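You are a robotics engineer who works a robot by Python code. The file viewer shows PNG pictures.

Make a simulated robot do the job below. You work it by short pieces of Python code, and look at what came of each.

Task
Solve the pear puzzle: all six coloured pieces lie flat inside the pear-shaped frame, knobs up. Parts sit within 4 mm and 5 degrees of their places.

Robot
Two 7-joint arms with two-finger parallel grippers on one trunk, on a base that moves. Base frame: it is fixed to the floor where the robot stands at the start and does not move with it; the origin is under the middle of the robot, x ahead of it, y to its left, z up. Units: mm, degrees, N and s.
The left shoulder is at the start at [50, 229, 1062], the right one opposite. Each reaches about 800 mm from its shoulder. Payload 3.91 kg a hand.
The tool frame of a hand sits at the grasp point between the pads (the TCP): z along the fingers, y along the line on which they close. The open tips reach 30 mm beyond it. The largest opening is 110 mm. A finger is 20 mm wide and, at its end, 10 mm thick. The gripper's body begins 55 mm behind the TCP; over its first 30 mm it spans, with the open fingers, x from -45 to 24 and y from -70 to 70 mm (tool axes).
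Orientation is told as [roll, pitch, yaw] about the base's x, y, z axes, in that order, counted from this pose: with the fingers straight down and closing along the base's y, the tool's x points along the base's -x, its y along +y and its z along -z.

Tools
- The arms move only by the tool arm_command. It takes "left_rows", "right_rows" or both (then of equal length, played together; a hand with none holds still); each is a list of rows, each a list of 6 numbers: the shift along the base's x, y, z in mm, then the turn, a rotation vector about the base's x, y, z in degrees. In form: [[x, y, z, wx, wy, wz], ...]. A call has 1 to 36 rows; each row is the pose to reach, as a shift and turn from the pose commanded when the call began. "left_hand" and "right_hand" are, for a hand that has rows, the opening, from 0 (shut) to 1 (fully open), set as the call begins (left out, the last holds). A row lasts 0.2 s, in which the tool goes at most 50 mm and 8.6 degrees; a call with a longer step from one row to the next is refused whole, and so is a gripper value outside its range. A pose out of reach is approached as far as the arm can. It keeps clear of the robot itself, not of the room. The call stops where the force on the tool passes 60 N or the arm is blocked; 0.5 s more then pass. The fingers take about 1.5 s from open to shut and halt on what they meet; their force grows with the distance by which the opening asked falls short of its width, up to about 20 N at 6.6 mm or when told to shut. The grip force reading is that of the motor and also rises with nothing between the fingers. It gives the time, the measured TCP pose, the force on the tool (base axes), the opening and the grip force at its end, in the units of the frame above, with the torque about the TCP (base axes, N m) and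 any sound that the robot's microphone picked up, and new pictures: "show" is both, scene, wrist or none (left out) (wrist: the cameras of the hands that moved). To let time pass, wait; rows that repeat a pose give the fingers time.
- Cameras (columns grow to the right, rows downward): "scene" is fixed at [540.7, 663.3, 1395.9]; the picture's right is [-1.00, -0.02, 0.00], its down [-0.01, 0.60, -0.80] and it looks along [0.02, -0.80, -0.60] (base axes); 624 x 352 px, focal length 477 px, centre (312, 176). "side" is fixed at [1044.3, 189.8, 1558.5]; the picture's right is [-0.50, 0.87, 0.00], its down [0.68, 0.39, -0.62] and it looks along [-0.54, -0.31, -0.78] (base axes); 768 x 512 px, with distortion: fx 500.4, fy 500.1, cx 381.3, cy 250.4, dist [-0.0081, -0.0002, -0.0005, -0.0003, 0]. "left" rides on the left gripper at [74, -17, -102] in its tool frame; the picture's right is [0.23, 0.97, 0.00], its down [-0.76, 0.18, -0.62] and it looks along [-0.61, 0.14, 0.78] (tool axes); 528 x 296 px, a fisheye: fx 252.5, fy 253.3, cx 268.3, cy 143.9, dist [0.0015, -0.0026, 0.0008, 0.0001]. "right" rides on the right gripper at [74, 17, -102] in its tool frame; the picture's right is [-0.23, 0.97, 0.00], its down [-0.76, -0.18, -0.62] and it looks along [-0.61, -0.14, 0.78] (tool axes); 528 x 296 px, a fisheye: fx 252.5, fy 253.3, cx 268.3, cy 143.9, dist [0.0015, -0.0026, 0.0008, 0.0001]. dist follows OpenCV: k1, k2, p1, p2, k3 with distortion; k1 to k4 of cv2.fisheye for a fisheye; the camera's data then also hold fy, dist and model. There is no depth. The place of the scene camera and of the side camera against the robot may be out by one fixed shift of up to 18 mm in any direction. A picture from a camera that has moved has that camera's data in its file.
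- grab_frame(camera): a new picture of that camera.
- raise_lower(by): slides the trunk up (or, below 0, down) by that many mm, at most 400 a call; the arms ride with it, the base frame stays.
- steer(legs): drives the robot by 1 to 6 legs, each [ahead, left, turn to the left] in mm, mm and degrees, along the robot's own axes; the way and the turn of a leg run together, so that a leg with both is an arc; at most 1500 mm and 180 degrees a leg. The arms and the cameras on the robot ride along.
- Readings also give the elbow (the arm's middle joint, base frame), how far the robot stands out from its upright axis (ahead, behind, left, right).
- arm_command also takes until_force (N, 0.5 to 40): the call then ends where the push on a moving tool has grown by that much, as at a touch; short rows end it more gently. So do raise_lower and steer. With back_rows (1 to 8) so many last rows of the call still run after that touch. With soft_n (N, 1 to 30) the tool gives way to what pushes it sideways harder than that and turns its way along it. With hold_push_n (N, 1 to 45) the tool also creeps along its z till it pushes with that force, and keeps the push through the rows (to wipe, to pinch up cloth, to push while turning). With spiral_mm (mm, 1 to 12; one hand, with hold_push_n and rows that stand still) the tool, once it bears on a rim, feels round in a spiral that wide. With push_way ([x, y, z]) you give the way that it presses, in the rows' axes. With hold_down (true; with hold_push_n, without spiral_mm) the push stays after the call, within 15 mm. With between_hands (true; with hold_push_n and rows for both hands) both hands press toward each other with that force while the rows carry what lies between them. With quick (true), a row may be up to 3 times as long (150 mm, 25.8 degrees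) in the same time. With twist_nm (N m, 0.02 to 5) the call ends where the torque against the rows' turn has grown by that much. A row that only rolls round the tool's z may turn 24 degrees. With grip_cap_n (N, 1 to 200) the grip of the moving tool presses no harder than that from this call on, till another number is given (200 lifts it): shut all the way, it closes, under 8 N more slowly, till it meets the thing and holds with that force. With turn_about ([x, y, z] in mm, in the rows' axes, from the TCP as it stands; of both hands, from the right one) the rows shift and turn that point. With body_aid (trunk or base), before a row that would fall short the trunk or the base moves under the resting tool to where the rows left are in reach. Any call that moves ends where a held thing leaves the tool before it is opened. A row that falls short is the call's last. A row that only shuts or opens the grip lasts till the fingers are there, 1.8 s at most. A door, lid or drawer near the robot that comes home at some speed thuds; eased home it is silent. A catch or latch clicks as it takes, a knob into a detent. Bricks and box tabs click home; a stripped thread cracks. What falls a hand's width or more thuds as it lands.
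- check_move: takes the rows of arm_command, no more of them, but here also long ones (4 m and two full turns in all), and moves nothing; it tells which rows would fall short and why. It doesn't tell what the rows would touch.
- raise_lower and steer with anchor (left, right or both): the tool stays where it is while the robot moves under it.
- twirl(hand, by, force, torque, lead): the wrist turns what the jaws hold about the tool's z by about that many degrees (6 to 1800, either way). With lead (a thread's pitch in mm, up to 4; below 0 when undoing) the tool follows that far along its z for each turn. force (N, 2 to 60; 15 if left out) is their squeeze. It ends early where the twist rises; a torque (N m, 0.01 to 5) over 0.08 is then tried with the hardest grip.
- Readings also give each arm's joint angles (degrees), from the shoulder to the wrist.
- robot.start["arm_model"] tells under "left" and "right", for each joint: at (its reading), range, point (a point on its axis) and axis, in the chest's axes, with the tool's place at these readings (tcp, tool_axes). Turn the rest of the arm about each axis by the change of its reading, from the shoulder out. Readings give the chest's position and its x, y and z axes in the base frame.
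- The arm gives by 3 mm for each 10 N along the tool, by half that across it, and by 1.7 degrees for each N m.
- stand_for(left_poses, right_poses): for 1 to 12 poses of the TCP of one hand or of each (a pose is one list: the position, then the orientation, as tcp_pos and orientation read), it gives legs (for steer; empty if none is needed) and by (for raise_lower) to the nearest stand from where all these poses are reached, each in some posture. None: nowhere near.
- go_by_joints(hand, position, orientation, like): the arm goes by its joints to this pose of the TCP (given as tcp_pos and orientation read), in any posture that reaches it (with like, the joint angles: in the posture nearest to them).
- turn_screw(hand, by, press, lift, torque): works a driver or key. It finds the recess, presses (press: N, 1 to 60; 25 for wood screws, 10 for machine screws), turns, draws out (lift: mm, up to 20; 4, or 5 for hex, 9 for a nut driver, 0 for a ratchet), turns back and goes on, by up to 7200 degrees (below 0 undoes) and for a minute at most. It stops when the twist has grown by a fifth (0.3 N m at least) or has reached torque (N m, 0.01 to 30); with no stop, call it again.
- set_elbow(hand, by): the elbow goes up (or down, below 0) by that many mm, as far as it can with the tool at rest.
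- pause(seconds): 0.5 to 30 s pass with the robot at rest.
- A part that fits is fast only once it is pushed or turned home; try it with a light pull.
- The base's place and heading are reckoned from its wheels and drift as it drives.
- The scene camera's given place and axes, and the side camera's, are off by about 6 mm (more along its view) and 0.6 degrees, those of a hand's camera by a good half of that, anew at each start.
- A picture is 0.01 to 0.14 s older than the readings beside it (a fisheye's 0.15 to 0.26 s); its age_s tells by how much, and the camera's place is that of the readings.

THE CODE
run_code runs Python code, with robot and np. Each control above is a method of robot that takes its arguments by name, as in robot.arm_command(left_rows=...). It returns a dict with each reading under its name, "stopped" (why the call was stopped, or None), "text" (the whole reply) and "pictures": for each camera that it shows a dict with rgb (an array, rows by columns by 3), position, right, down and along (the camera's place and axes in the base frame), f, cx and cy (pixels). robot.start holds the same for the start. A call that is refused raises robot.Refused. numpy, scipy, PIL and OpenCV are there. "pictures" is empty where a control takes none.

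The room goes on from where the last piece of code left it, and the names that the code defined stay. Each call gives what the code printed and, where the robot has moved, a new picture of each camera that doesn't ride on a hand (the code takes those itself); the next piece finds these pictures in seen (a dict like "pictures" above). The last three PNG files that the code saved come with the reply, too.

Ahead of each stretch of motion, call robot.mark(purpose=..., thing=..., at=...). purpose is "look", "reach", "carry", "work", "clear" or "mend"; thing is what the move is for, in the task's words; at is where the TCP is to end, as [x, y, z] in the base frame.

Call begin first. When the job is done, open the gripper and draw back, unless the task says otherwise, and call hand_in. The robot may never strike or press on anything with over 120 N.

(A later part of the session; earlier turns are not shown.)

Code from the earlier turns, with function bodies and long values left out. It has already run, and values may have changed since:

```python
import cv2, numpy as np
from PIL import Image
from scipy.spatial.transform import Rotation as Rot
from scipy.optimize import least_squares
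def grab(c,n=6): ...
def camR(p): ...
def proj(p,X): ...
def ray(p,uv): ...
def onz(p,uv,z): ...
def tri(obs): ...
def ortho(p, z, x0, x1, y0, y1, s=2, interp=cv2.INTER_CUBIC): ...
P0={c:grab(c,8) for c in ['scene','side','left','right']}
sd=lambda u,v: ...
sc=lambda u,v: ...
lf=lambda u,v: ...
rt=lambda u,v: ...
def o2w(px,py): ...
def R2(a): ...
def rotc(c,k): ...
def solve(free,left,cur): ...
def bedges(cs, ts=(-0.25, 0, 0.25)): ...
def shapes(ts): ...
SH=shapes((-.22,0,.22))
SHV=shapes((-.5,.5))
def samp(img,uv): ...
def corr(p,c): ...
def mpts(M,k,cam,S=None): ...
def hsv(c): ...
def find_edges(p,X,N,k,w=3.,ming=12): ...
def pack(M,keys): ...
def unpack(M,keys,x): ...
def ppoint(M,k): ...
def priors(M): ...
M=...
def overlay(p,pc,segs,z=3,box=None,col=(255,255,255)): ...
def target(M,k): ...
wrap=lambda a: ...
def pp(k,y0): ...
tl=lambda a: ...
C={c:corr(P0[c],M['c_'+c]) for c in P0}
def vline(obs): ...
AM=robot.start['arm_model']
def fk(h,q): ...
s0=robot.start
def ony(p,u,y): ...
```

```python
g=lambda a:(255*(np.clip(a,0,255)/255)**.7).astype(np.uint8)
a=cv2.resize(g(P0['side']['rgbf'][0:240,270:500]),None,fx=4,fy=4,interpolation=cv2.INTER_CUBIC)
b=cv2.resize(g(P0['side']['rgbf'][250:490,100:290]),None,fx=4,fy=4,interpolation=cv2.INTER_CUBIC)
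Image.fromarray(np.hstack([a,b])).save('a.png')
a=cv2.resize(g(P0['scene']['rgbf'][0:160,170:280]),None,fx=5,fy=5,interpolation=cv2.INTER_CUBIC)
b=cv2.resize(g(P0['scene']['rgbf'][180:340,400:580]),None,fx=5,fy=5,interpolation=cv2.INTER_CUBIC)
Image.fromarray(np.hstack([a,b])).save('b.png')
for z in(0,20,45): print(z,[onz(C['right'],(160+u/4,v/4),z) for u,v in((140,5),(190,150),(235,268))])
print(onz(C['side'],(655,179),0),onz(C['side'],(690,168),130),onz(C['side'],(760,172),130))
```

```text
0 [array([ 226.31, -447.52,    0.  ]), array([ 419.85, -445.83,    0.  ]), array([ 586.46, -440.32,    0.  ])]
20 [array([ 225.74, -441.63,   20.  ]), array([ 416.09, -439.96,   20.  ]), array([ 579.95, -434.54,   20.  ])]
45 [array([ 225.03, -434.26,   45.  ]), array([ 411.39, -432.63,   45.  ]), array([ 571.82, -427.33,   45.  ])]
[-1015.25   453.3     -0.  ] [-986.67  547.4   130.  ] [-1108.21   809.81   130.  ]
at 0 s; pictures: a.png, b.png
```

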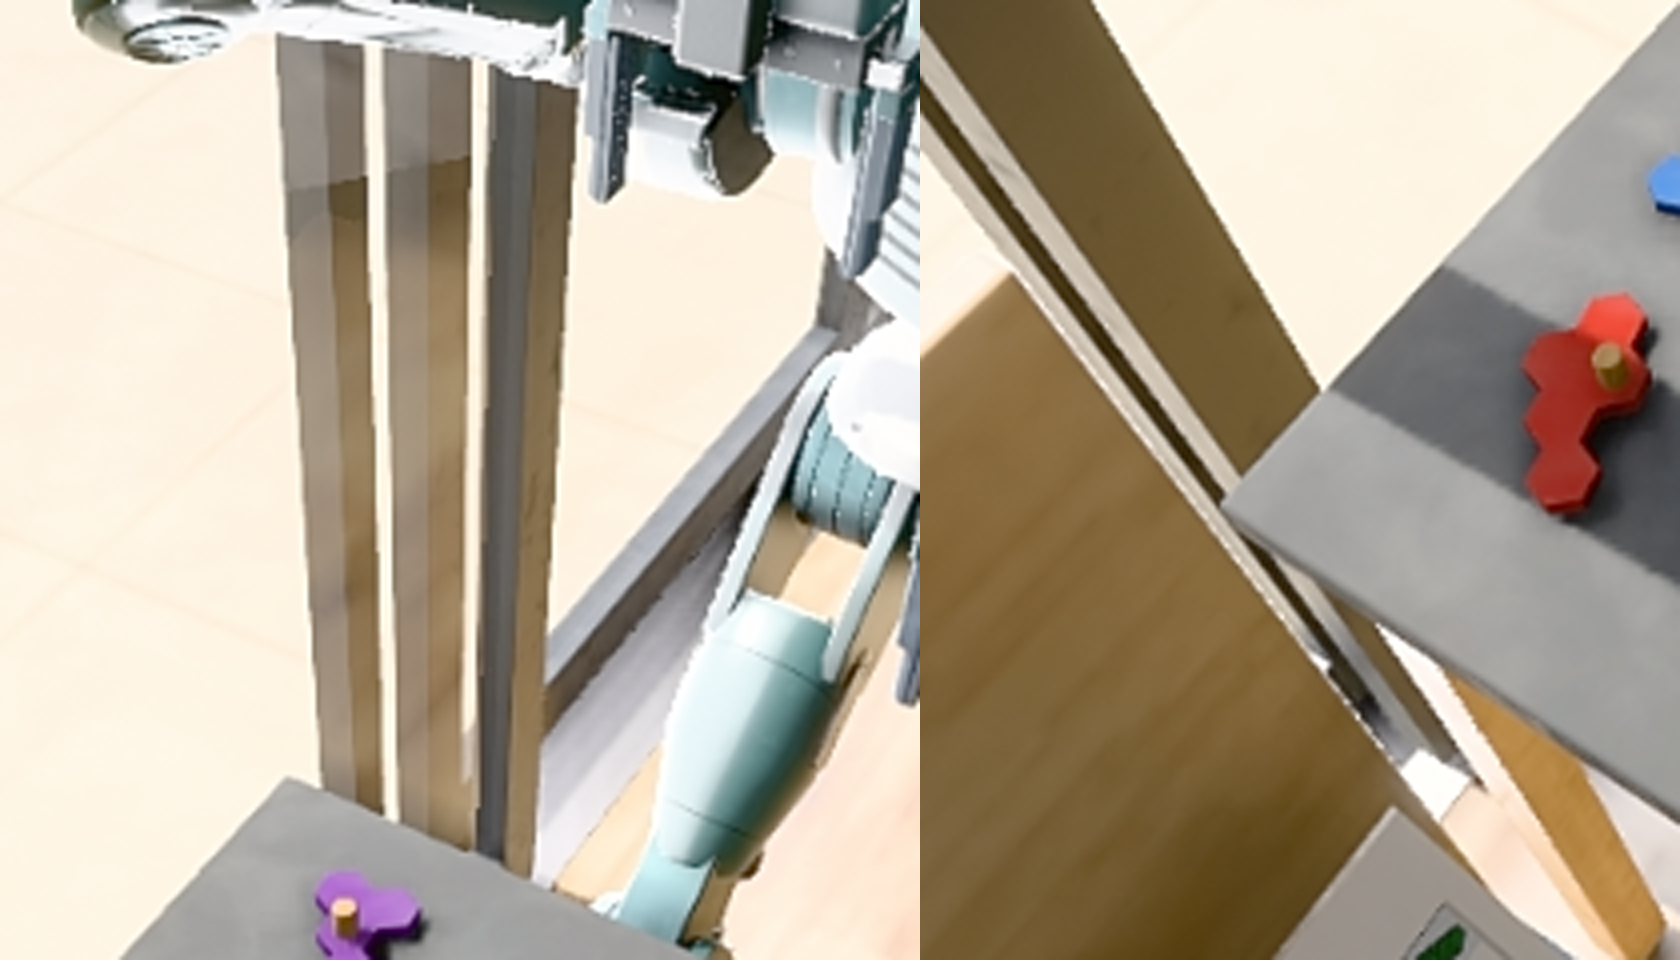

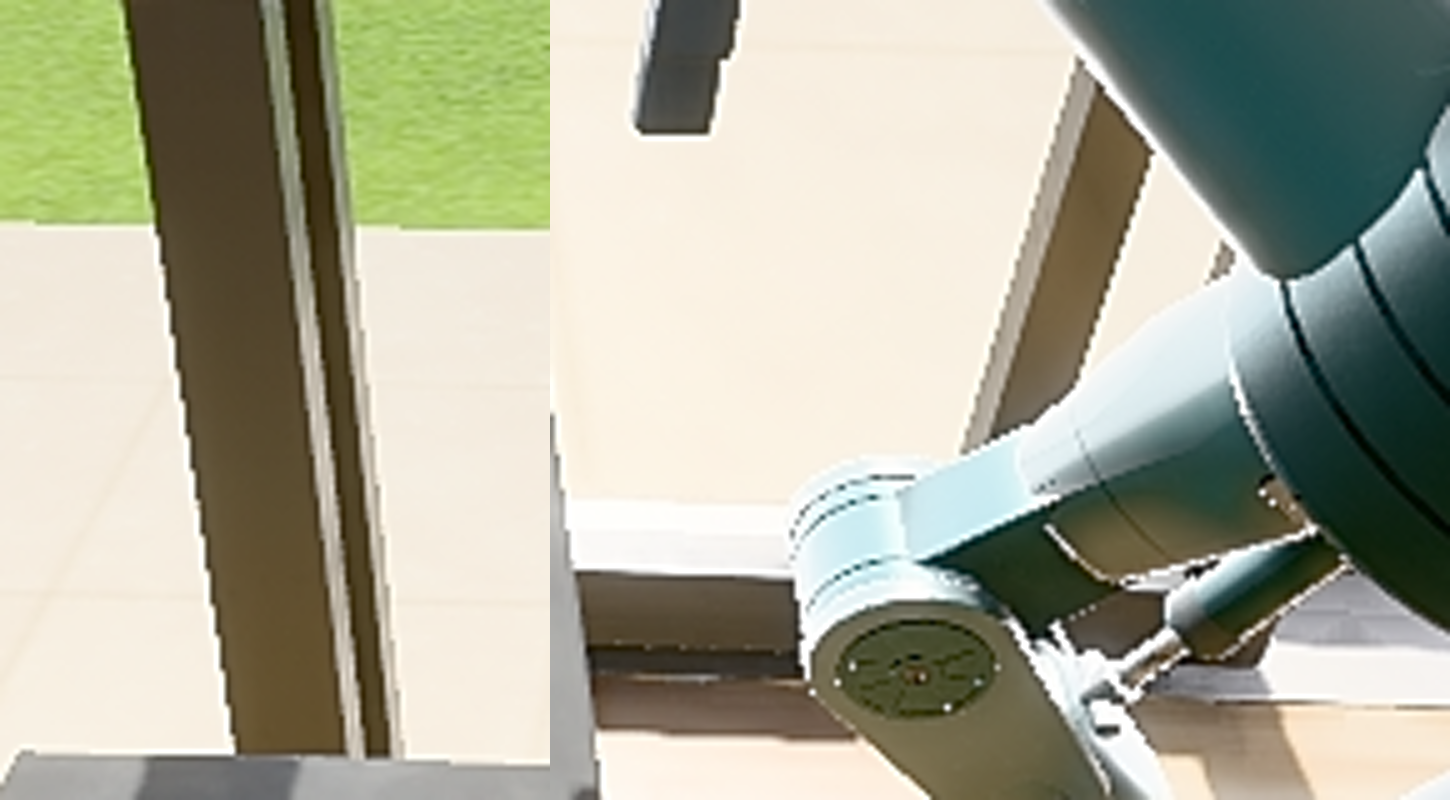

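```python
def show(r):
    for k in('stopped','time','right_tcp_pos','right_orientation','right_force','right_ft_torque','right_grip_width','right_gripper_force','right_joint angles','right_elbow','robot x, y, heading','chest position'):
        print(k,r.get(k),end=' | ')
    print()
robot.mark(purpose='reach',thing='orange piece',at=[385,120,1107])
r=robot.steer(legs=[[112,145,15]]); print(r['text']); last=r
P1={c:grab(c,6) for c in ['scene','side','left','right']}
Image.fromarray(np.vstack([P1['left']['rgb'],P1['right']['rgb']])).resize((1056,1184),Image.LANCZOS).save('hands.png')
```

```text
time: 2.2
left_tcp_pos: [453.1, 363.9, 1011.4]
left_orientation: [0.0, 0.1, 14.1]
left_force: [-0.4, 0.1, 0.0]
left_ft_torque: [0.02, 0.01, -0.01]
left_grip_width: 110.2
left_gripper_force: 0.0
left_joint angles: [102.3, 34.0, -78.5, 106.6, -74.6, 104.3, -104.4]
left_elbow: [296.5, 607.5, 1122.8]
right_tcp_pos: [376.0, 120.0, 1107.2]
right_orientation: [0.0, 0.0, 14.2]
right_force: [0.9, -0.2, -0.7]
right_ft_torque: [0.01, -0.02, 0.01]
right_grip_width: 110.0
right_gripper_force: 0.1
right_joint angles: [108.2, 30.2, -57.8, 119.2, -52.7, 115.2, -77.6]
right_elbow: [478.6, -127.2, 1157.5]
trunk travel left (down, up): [-282.0, 221.0]
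robot x, y, heading: [90.9, 157.2, 14.5]
stands out: [447.0, 295.0, 448.0, 439.0]
chest position: [90.2, 157.6, 1062.1]
chest axes: [[0.9695, 0.2452, 0.0], [-0.2452, 0.9695, -0.0001], [0.0, 0.0001, 1.0]]
at 2 s; pictures: scene, side, hands.png
```

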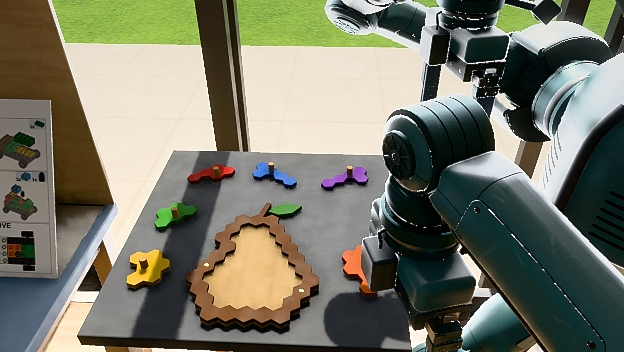

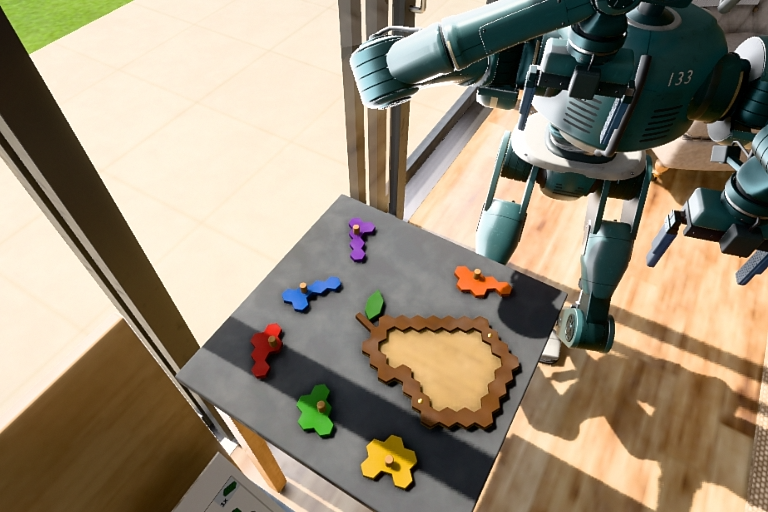

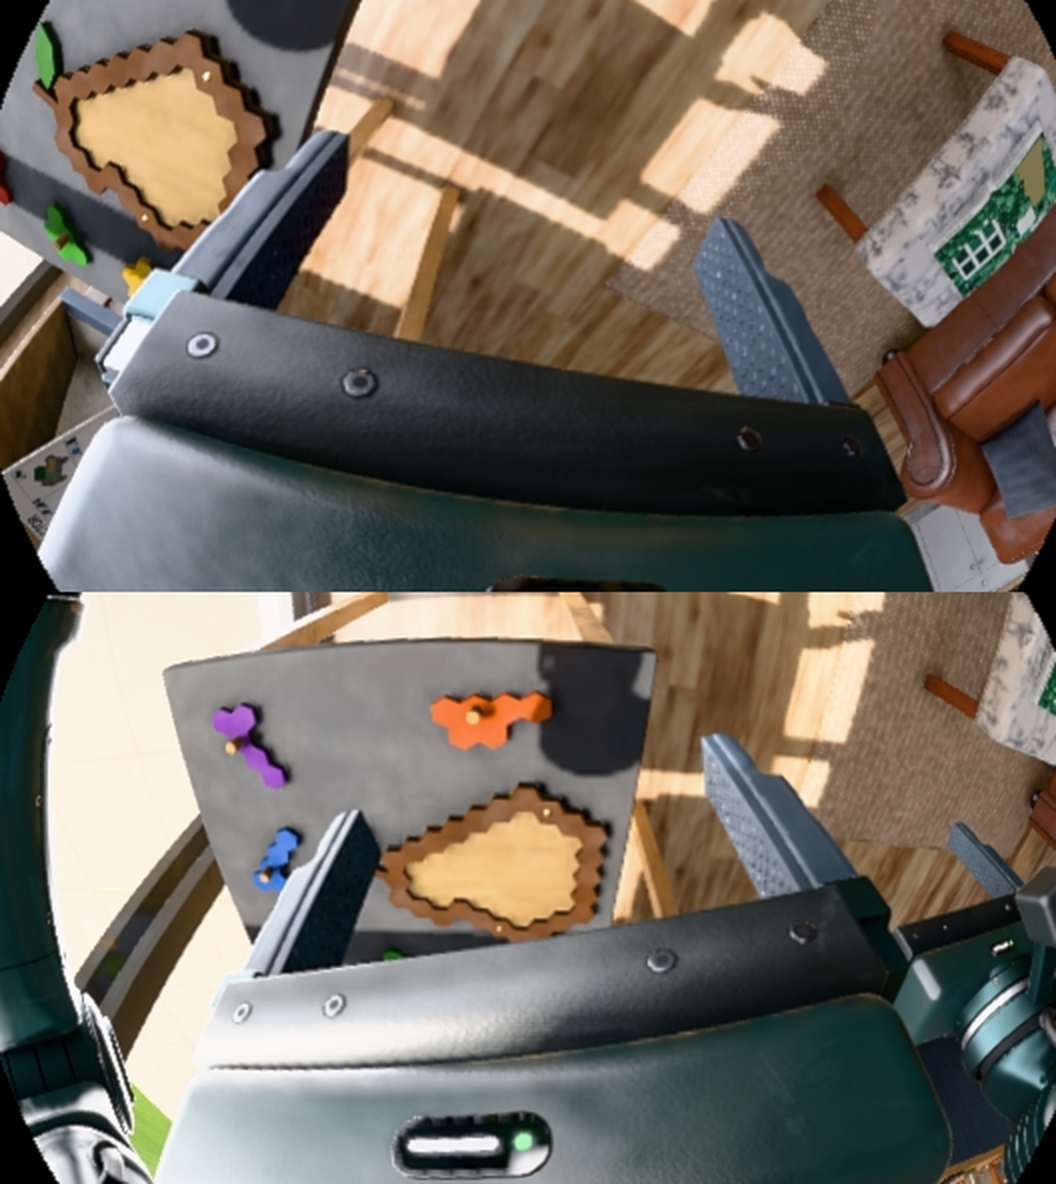

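```python
def toolR(o): return Rot.from_euler('xyz',o,degrees=True).as_matrix()@np.diag([-1.,1,-1])
CT={'position':np.array([74.,17,-102]),**{k:P1['right'][k] for k in('f','fy','cx','cy','dist','model')}}
Rc=(camR(P1['right'])@toolR(last['right_orientation'])+camR(P0['right'])@toolR([0,0,0]))/2
CT['right'],CT['down'],CT['along']=Rc; print(Rc.round(4).tolist())
for p,s_ in((P0['right'],s0),(P1['right'],last)): print(toolR(s_['right_orientation']).T@(p['position']-s_['right_tcp_pos']))
def robust(d): return np.sign(d)*np.sqrt(np.log1p(d*d))
def fit_cam(p,pc,items,ws=(5,3,2,1.5),pri=(20,3)):
    c=np.zeros(6)
    for w in ws:
        q=corr(pc,c); E=[(X,find_edges(q,X,N,k,w=w)) for k,X,N in items]
        XX=np.vstack([X[e[:,0].astype(int)] for X,e in E]); ee=np.vstack([e for X,e in E])
        sc_=max(.3,w/5)
        f=lambda c:np.r_[robust(((proj(corr(pc,c),XX)-ee[:,1:3])*ee[:,3:5]).sum(1)/sc_),c[:3]/pri[0],c[3:]/pri[1]]
        s=least_squares(f,c); c=s.x
    q=corr(pc,c); d=((proj(q,XX)-ee[:,1:3])*ee[:,3:5]).sum(1)
    return q,c,len(ee),np.median(np.abs(d))
p=P1['right']
q,c,n,md=fit_cam(p,p,[(k,*mpts(M,k,'left')) for k in('orange','purple','blue','fin','fout')]); print(c,n,md)
for k in('orange','purple','blue','frame'):
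    X=np.r_[M[k][:2],M['zp']]; print(k,X,camR(p).T@camR(q)@(X-q['position'])+p['position'])
Image.fromarray(overlay(p,q,[mpts(M,k,'left',SHV)[0] for k in SH],4,(70,10,340,190))).save('a.png')
def boxsegs(w):
    S=[]
    for sg_ in(-1,1):
        c=[(10,sg_*w/2,30),(-10,sg_*w/2,30),(-10,sg_*(w/2+10),30),(10,sg_*(w/2+10),30)]
        for i in range(4): S+=[c[i],c[(i+1)%4],c[i],(*c[i][:2],-10)]
    return np.array(S,float)
Image.fromarray(overlay(p,CT,[boxsegs(110)],4,(110,50,450,210),(255,0,0))).save('b.png')
print(robot.check_move(right_rows=tl([[82,-51,-267,0,0,-14]]))['text'])
```

```text
[[-0.2267, 0.974, -0.0017], [-0.7618, -0.1785, -0.6228], [-0.6069, -0.1399, 0.7824]]
[  73.3   16.4 -103.4]
[  73.97   18.3  -103.2 ]
[ 3.89  0.89 -4.85  0.25  0.04  0.09] 451 0.15241820550587537
orange [457.45  69.14 765.46] [457.82  65.85 760.33]
purple [ 474.72 -189.26  765.46] [ 474.89 -192.56  759.87]
blue [ 646.54 -199.92  765.46] [ 646.69 -203.36  759.09]
frame [648.62  89.36 765.46] [649.01  85.92 759.51]
every row is in reach
at 2 s; pictures: scene, side, a.png, b.png
```

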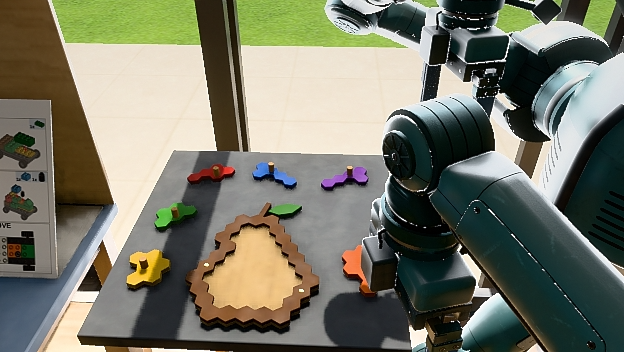

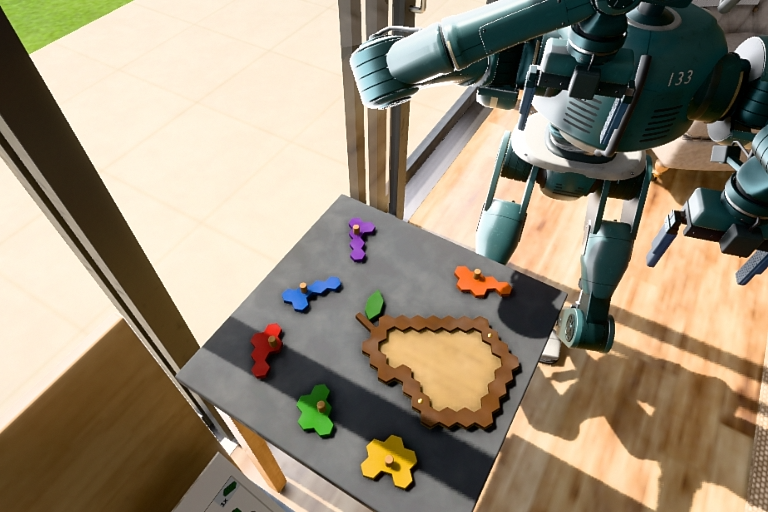

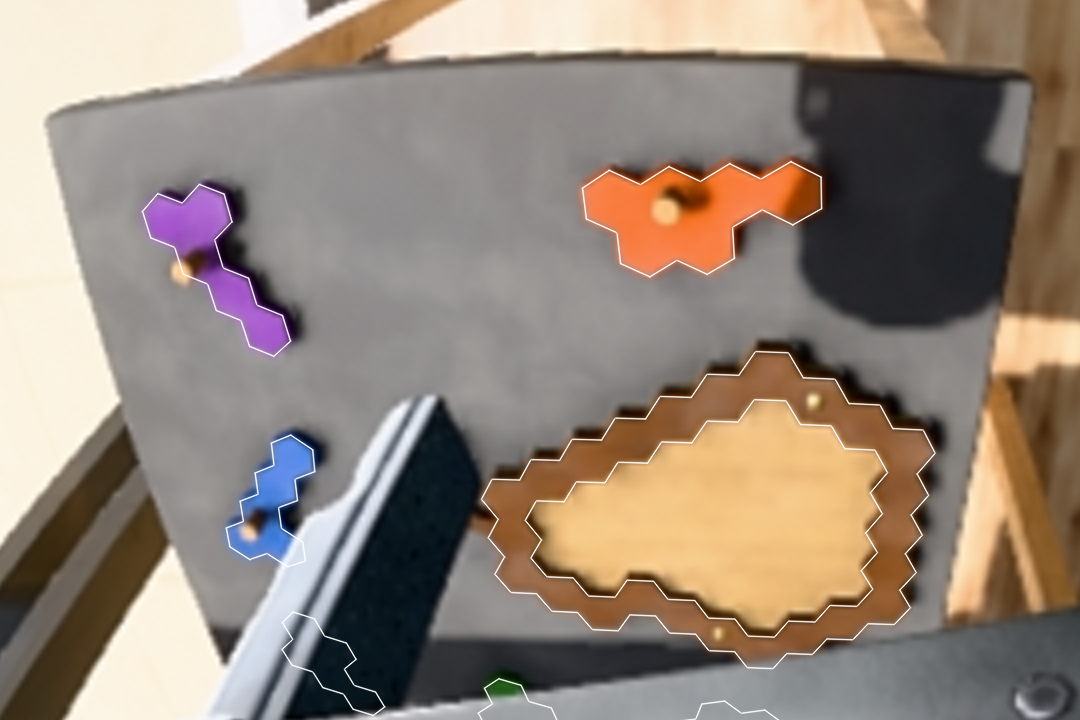

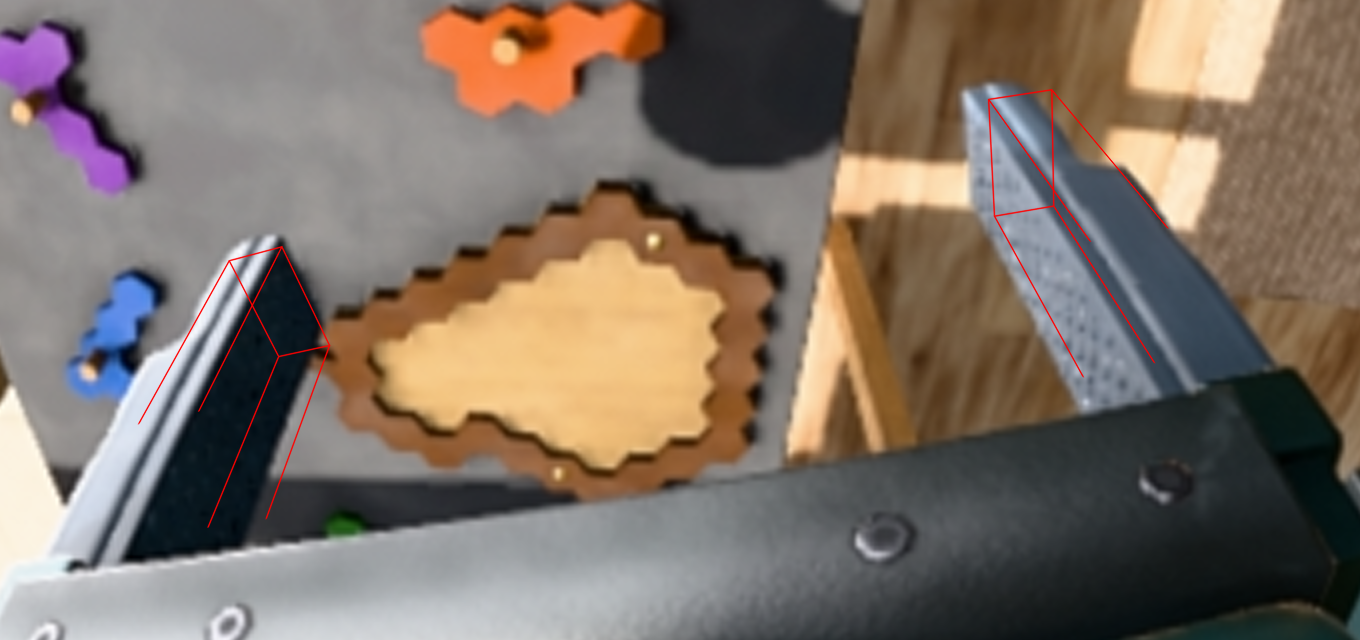

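```python
cmd=np.r_[last['right_tcp_pos'],last['right_orientation'][2]]
LOG=[]
def send(poses,hand=None,**kw):
    global cmd,last
    poses=np.array(poses,float)
    rows=[[*(p[:3]-cmd[:3]),0,0,p[3]-cmd[3]] for p in poses]
    if hand is not None: kw['right_hand']=hand
    r=robot.arm_command(right_rows=tl(rows),**kw); last=r
    if r['stopped']: cmd=np.r_[r['right_tcp_pos'],poses[-1][3]+wrap(r['right_orientation'][2]-poses[-1][3])]
    else: cmd=poses[-1].copy()
    LOG.append((cmd.copy(),r)); print('cmd',cmd); show(r); return r
def path(goal,up=0,down=0,vmax=42,wmax=8,nmin=3,start=None):
    # cubic curve: leaves upward by 'up', arrives downward by 'down'; eased at both ends
    a=(cmd if start is None else np.array(start,float)).copy(); b=np.array(goal,float)
    c1=a+[0,0,up,0] if up else a+(b-a)/3; c2=b+[0,0,down,0] if down else b-(b-a)/3
    t=np.linspace(0,1,400)[:,None]; Q=(1-t)**3*a+3*(1-t)**2*t*c1+3*(1-t)*t*t*c2+t**3*b
    d=np.diff(Q,axis=0); L=np.r_[0,np.cumsum(np.maximum(np.linalg.norm(d[:,:3],axis=1)/vmax,np.abs(d[:,3])/wmax))]
    n=max(nmin,int(np.ceil(L[-1]+2.1)))
    w=np.minimum(1,np.minimum(np.arange(1,n+1),np.arange(n,0,-1))/3); s=np.cumsum(w)/w.sum()*L[-1]
    return np.stack([np.interp(s,L,Q[:,i]) for i in range(4)],1)
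VIEWS=[]
def look(tag,n=6):
    p=grab('right',n); p['tcp']=np.array(last['right_tcp_pos']); p['ori']=np.array(last['right_orientation']); p['w']=last['right_grip_width']; p['tag']=tag; p['cmd']=cmd.copy(); VIEWS.append(p); return p
robot.mark(purpose='reach',thing='orange piece',at=[457.5,67,799])
r=send(path([457.5,67,838,14.2],down=110),hand=.29)
p=look('orange hover')
print(toolR(p['ori']).T@(p['position']-p['tcp']))
Image.fromarray(overlay(p,CT,[boxsegs(p['w'])],4,(110,0,450,210),(255,0,0))).save('b.png')
```

```text
cmd [457.5  67.  838.   14.2]
stopped None | time 4.4 | right_tcp_pos [457.7, 69.3, 838.2] | right_orientation [-0.1, 0.2, 14.2] | right_force [-0.7, 0.4, 0.1] | right_ft_torque [0.0, 0.02, 0.05] | right_grip_width 31.8 | right_gripper_force 0.1 | right_joint angles [85.4, 52.9, -92.1, 130.5, -95.7, 87.6, -102.2] | right_elbow [449.5, -230.9, 1047.4] | robot x, y, heading [91.1, 157.5, 14.5] | chest position [90.6, 159.4, 1061.4] | 
[  75.04   17.79 -103.77]
at 4 s; pictures: scene, side, b.png
```

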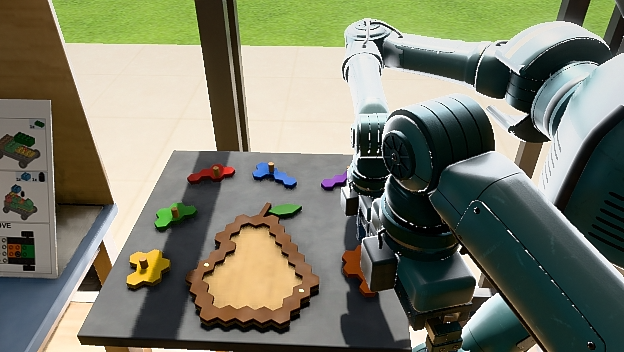

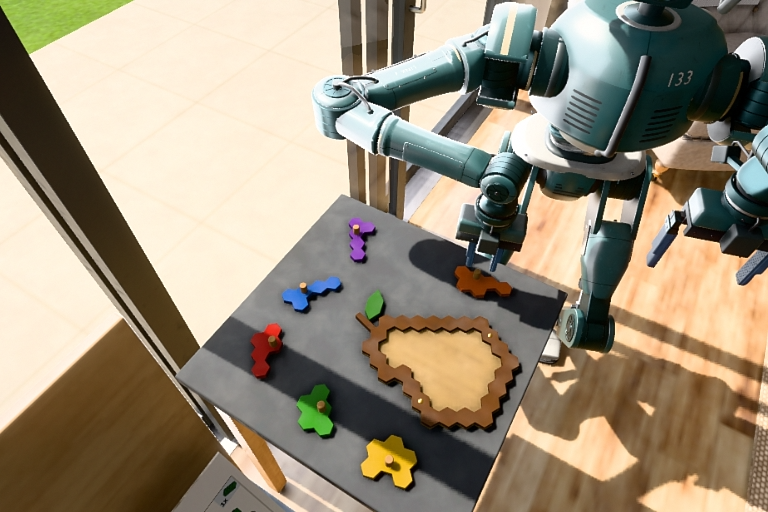

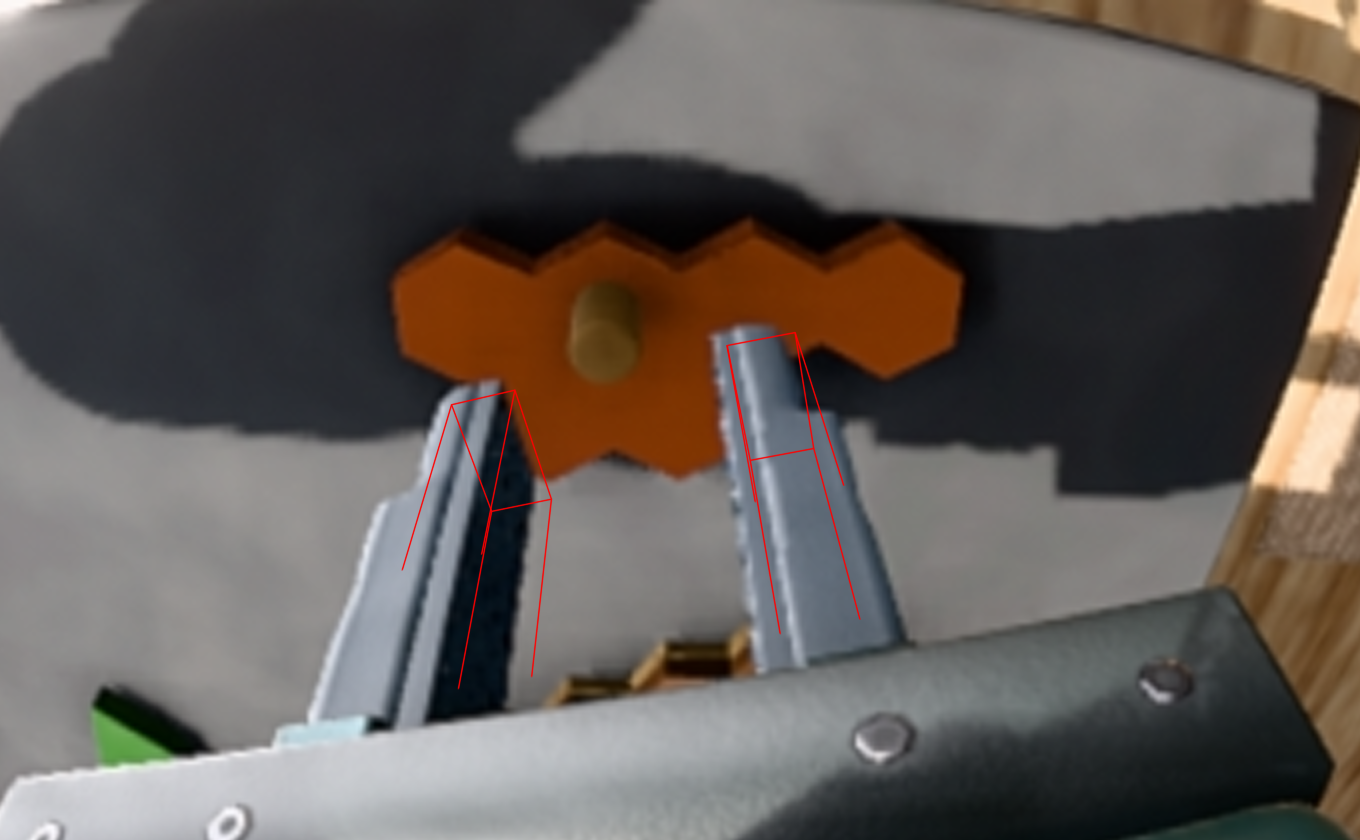

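```python
def zoom(p,box,z,gam=.7):
    im=(255*(np.clip(p['rgbf'],0,255)/255)**gam).astype(np.uint8)
    im=cv2.resize(im,None,fx=z,fy=z,interpolation=cv2.INTER_CUBIC); return im[box[1]*z:box[3]*z,box[0]*z:box[2]*z]
Image.fromarray(zoom(p,(180,70,340,190),10)).save('a.png')
Image.fromarray(np.hstack([zoom(P0['right'],(120,95,200,195),10),zoom(P0['right'],(340,60,420,160),10)])).save('b.png')
Image.fromarray(np.hstack([zoom(P1['right'],(120,95,200,195),10),zoom(P1['right'],(340,60,420,160),10)])).save('c.png')
```

```text
at 4 s; pictures: a.png, b.png, c.png
```

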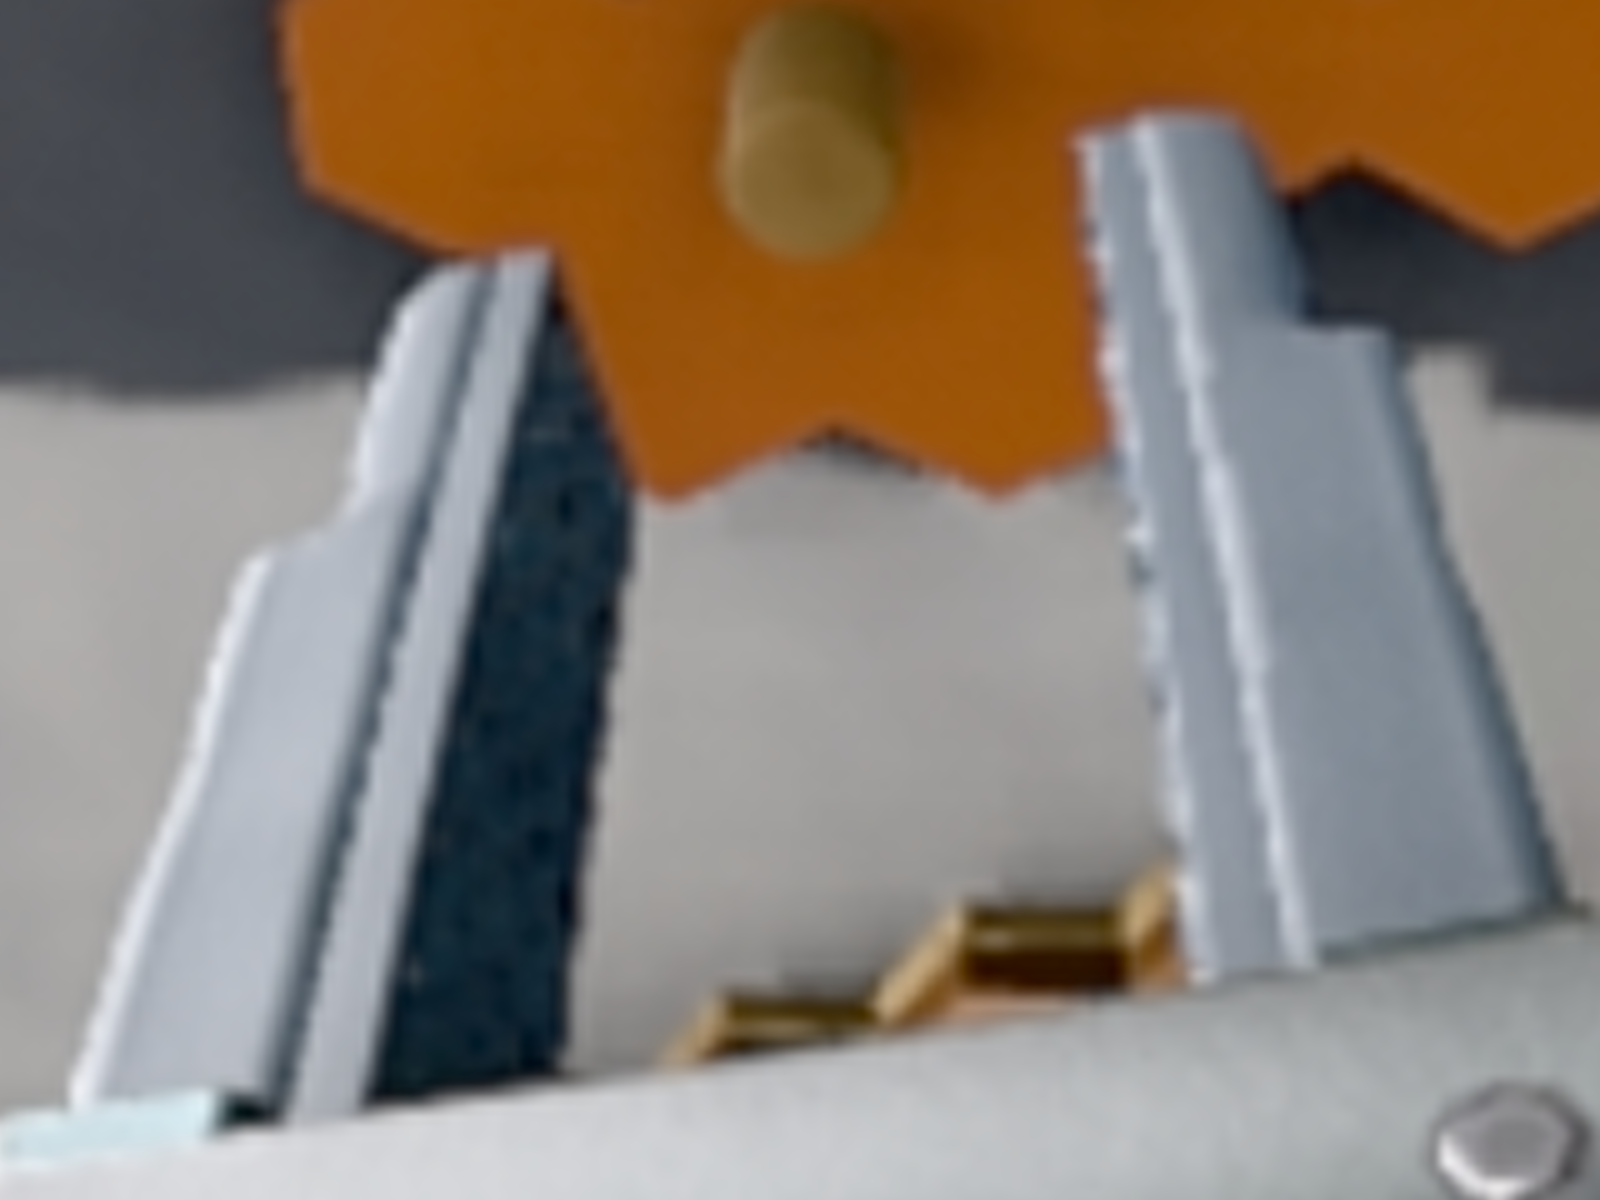

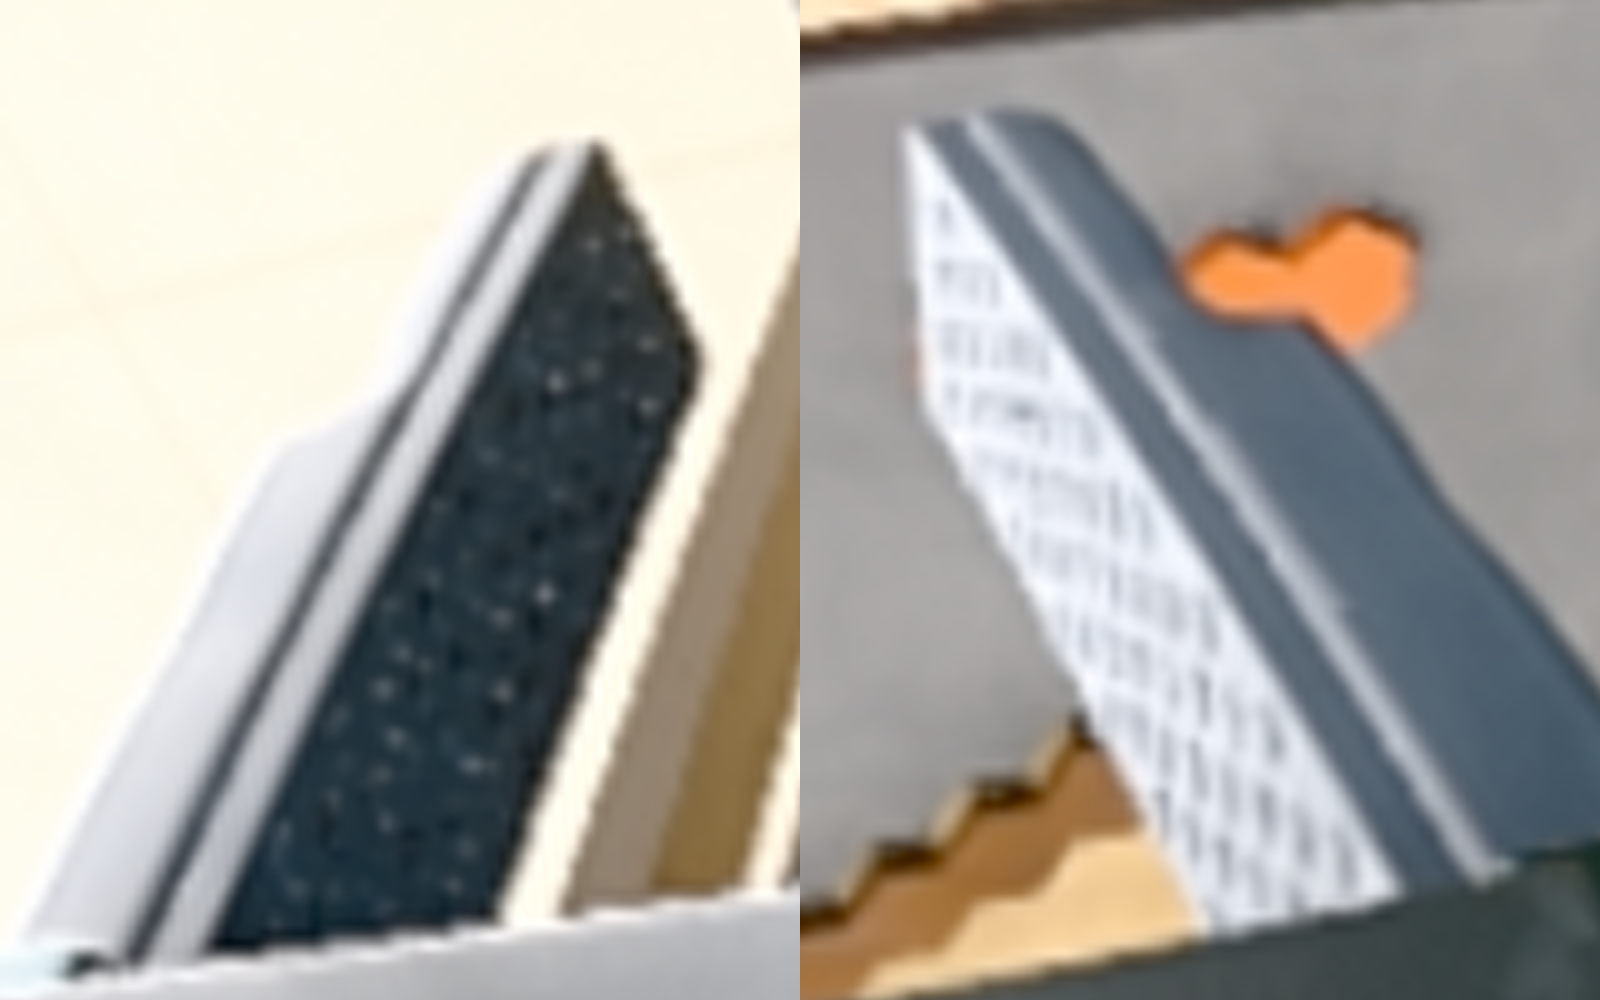

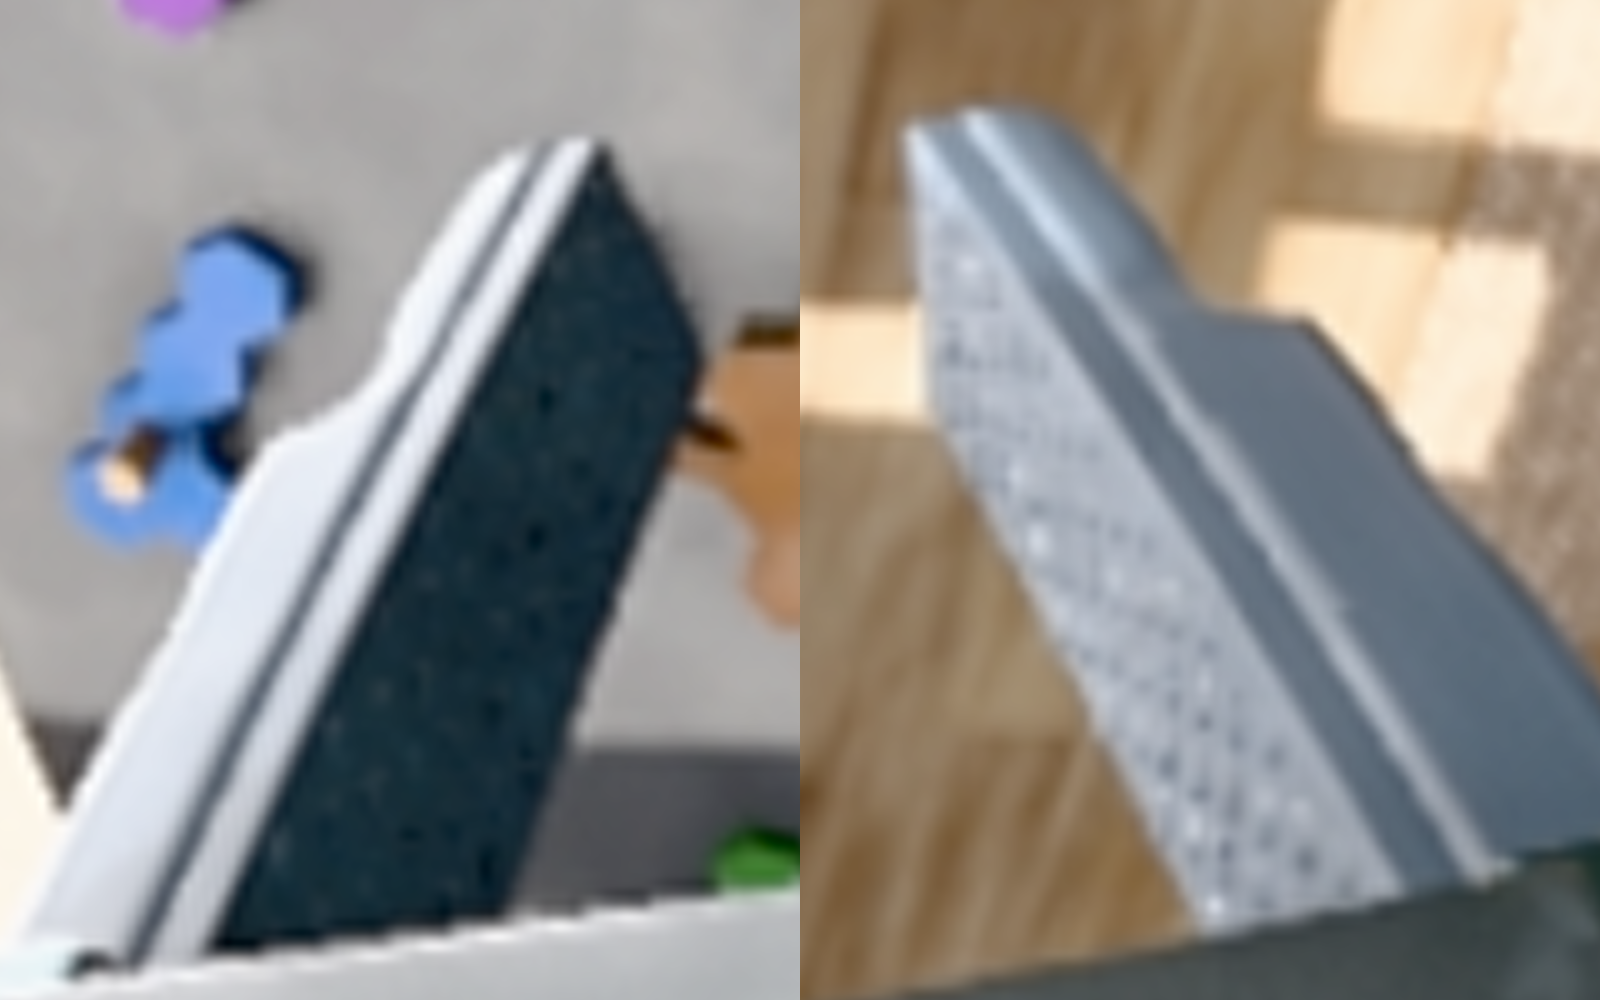

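```python
zz=lambda o,u,v:np.array([o[0]+(u+.5)/10-.5,o[1]+(v+.5)/10-.5])
oa,ob,oc=(180,70),(120,95),(260,60)
# (xsign, ysign, width, z or None, pixel)
FO=[(1,-1,31.8,30,zz(oa,555,245)),(-1,-1,31.8,30,zz(oa,640,490)),(1,1,31.8,30,zz(oa,1082,130)),(1,-1,31.8,None,zz(oa,368,1090)),(-1,-1,31.8,None,zz(oa,566,1060)),(1,1,31.8,None,zz(oa,1200,970)),
(1,-1,110,30,zz(ob,600,134)),(-1,-1,110,30,zz(ob,710,370)),(1,-1,110,None,zz(ob,212,940)),(-1,-1,110,None,zz(ob,502,910)),
(1,1,110,30,zz(oc,903,123)),(-1,1,110,30,zz(oc,924,400)),(1,1,110,None,zz(oc,1402,890)),(-1,1,110,None,zz(oc,1203,925))]
def fres(x):
    q=corr(CT,x[:6]); r=[]
    for sx,sy,w,z,uv in FO:
        X=np.array([sx*x[6],sy*(w/2+x[7]),30.])
        if z: r+=list((proj(q,X)-uv)/.4)
        else:
            zs=np.linspace(-40,20,200); L=proj(q,np.c_[np.tile(X[:2],(200,1)),zs]); i=np.argmin(np.linalg.norm(L[:-1]-uv,axis=1)); t=L[i+1]-L[i]; t/=np.linalg.norm(t); d=uv-L[i]; r.append((t[0]*d[1]-t[1]*d[0])/.4)
    return np.r_[r,x[:3]/3,x[3:6]/.4,(x[6]-9.5)/.7,x[7]/.4]
s=least_squares(fres,np.r_[np.zeros(6),10,0]); print(s.x,np.sqrt(np.diag(np.linalg.inv(s.jac.T@s.jac))),s.fun)
CC=corr(CT,s.x[:6]); print(CC['position'])
def campose(p,cc=None):
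    cc=cc or CC; R=toolR(p['ori']); q=dict(p); q['position']=p['tcp']+R@cc['position']; q['right'],q['down'],q['along']=camR(cc)@R.T; return q
def handmask(w):
    m=np.zeros((296,528),np.uint8)
    for sg_ in(-1,1):
        for z0,z1,th,hw in((30.5,5,10.5,10.5),(12,-45,16,11)):
            X=np.array([(x,sg_*y,z) for x in(-hw,hw) for y in(w/2,w/2+th) for z in np.linspace(z0,z1,4)])
            cv2.fillConvexPoly(m,cv2.convexHull(np.round(proj(CC,X)).astype(np.int32)),1)
    cv2.fillPoly(m,[np.array([(108,192),(200,178),(300,164),(420,143),(445,160),(490,296),(80,296)])],1)
    return cv2.dilate(m,np.ones((5,5),np.uint8))
SHD=shapes((-.33,-.2,-.07,.07,.2,.33))
PITCH=28.0
def local(k,g=None,S=None):
    u,n=(S or SHD)[k]; g={'fin':.2,'fout':0}.get(k,.5) if g is None else g
    return np.c_[u*PITCH-n*g,np.zeros(len(u))],np.c_[n,np.zeros(len(u))]
def poseR(x): return Rot.from_euler('zyx',[x[3],x[5],x[4]],degrees=True).as_matrix()
def wpts(k,x,g=None,S=None):
    X,N=local(k,g,S); R=poseR(x); return X@R.T+x[:3],N@R.T
def fit_obj(q,ks,x0,ws=(6,4,2.5,1.5,1.5),tilt=.3,g0=None,gs=.3,verbose=True):
    # x: x,y,z of top face at knob cell, yaw, tilt x, tilt y, then one inset per outline
    g0=np.array([{'fin':.2,'fout':0}.get(k,.5) for k in ks] if g0 is None else g0,float)
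    x=np.r_[x0[:4],0,0,g0]; xi=x.copy()
    for w in ws:
        E=[find_edges(q,*wpts(k,x,x[6+i]),k,w=w,ming=8) for i,k in enumerate(ks)]; sc_=max(.2,w/8)
        def dd(x): return np.concatenate([((proj(q,wpts(k,x,x[6+i])[0][e[:,0].astype(int)])-e[:,1:3])*e[:,3:5]).sum(1) for i,(k,e) in enumerate(zip(ks,E))])
        s=least_squares(lambda x:np.r_[robust(dd(x)/sc_)*.6,(x[:4]-xi[:4])/10,x[4:6]/tilt,(x[6:]-g0)/gs],x); x=s.x
    sd_=np.sqrt(np.diag(np.linalg.inv(s.jac.T@s.jac)))
    if verbose: print(ks,x,'sd',sd_,'n',[len(e) for e in E],'med',np.median(np.abs(dd(x))).round(2))
    return x,E
def knobsegs(x,r=6,h=19):
    a=np.radians(np.repeat(np.arange(0,361,20),2)[1:-1]); R=poseR(x)
    return np.vstack([np.c_[r*np.cos(a),r*np.sin(a),np.full(len(a),z)]@R.T+x[:3] for z in(0,h)])
p['mask']=handmask(p['w']); q=campose(p)
x,E=fit_obj(q,['orange'],[457.5,67,763,-27.3])
fit_obj(q,['orange'],x,tilt=3)
xb=x.copy(); xb[2]-=10
Image.fromarray(overlay(p,q,[wpts('orange',x,x[6],SHV)[0],knobsegs(x),wpts('orange',xb,x[6],SHV)[0]],8,(190,40,370,140))).save('a.png')
p1=dict(P1['right']); p1['tcp']=np.array([376.0,120.0,1107.2]); p1['ori']=np.array([0,0,14.2]); p1['mask']=handmask(110); q1=campose(p1)
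for k in('orange','purple','blue'): fit_obj(q1,[k],[*M[k][:2],763,M[k][2]],ws=(3,2,1.5))
fit_obj(q1,['fin','fout'],[*M['frame'][:2],767,M['frame'][2]],ws=(3,2,1.5));
```

```text
[ 2.36  2.88 -6.47  0.22 -0.   -0.03  9.65  0.55] [0.29 0.54 0.5  0.19 0.12 0.09 0.1  0.12] [-0.08  0.27  0.29  2.3  -1.07  1.02 -0.83 -0.15 -0.17 -0.05 -0.1   0.06 -1.63  1.53 -0.58  0.71 -0.27  0.02 -1.48  0.37 -0.12  0.79  0.96 -2.16
  0.56 -0.01 -0.07  0.22  1.38]
[  75.2    19.69 -108.86]
['orange'] [458.69  66.24 767.06 -27.59  -0.09   0.19   0.59] sd [0.19 0.09 0.38 0.14 0.24 0.26 0.07] n [90] med 0.14
['orange'] [458.76  66.36 767.06 -27.73  -0.55   0.99   0.5 ] sd [0.21 0.11 0.4  0.2  0.42 0.47 0.09] n [90] med 0.1
['orange'] [457.01  67.32 769.45 -27.44   0.03   0.04   0.47] sd [0.66 0.21 1.75 0.19 0.29 0.29 0.12] n [120] med 0.1
['purple'] [ 476.59 -193.64  762.46  -26.38    0.03    0.07    0.55] sd [0.78 1.33 1.95 0.28 0.28 0.28 0.13] n [111] med 0.09
['blue'] [ 647.57 -203.12  765.29   18.86   -0.03    0.02    0.41] sd [2.49 2.3  3.3  0.31 0.29 0.29 0.16] n [81] med 0.1
['fin', 'fout'] [648.7   87.19 771.31  -1.79   0.14  -0.01   0.27   0.04] sd [0.64 0.09 0.82 0.08 0.11 0.13 0.14 0.17] n [242, 244] med 0.15
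at 4 s; pictures: a.png
```

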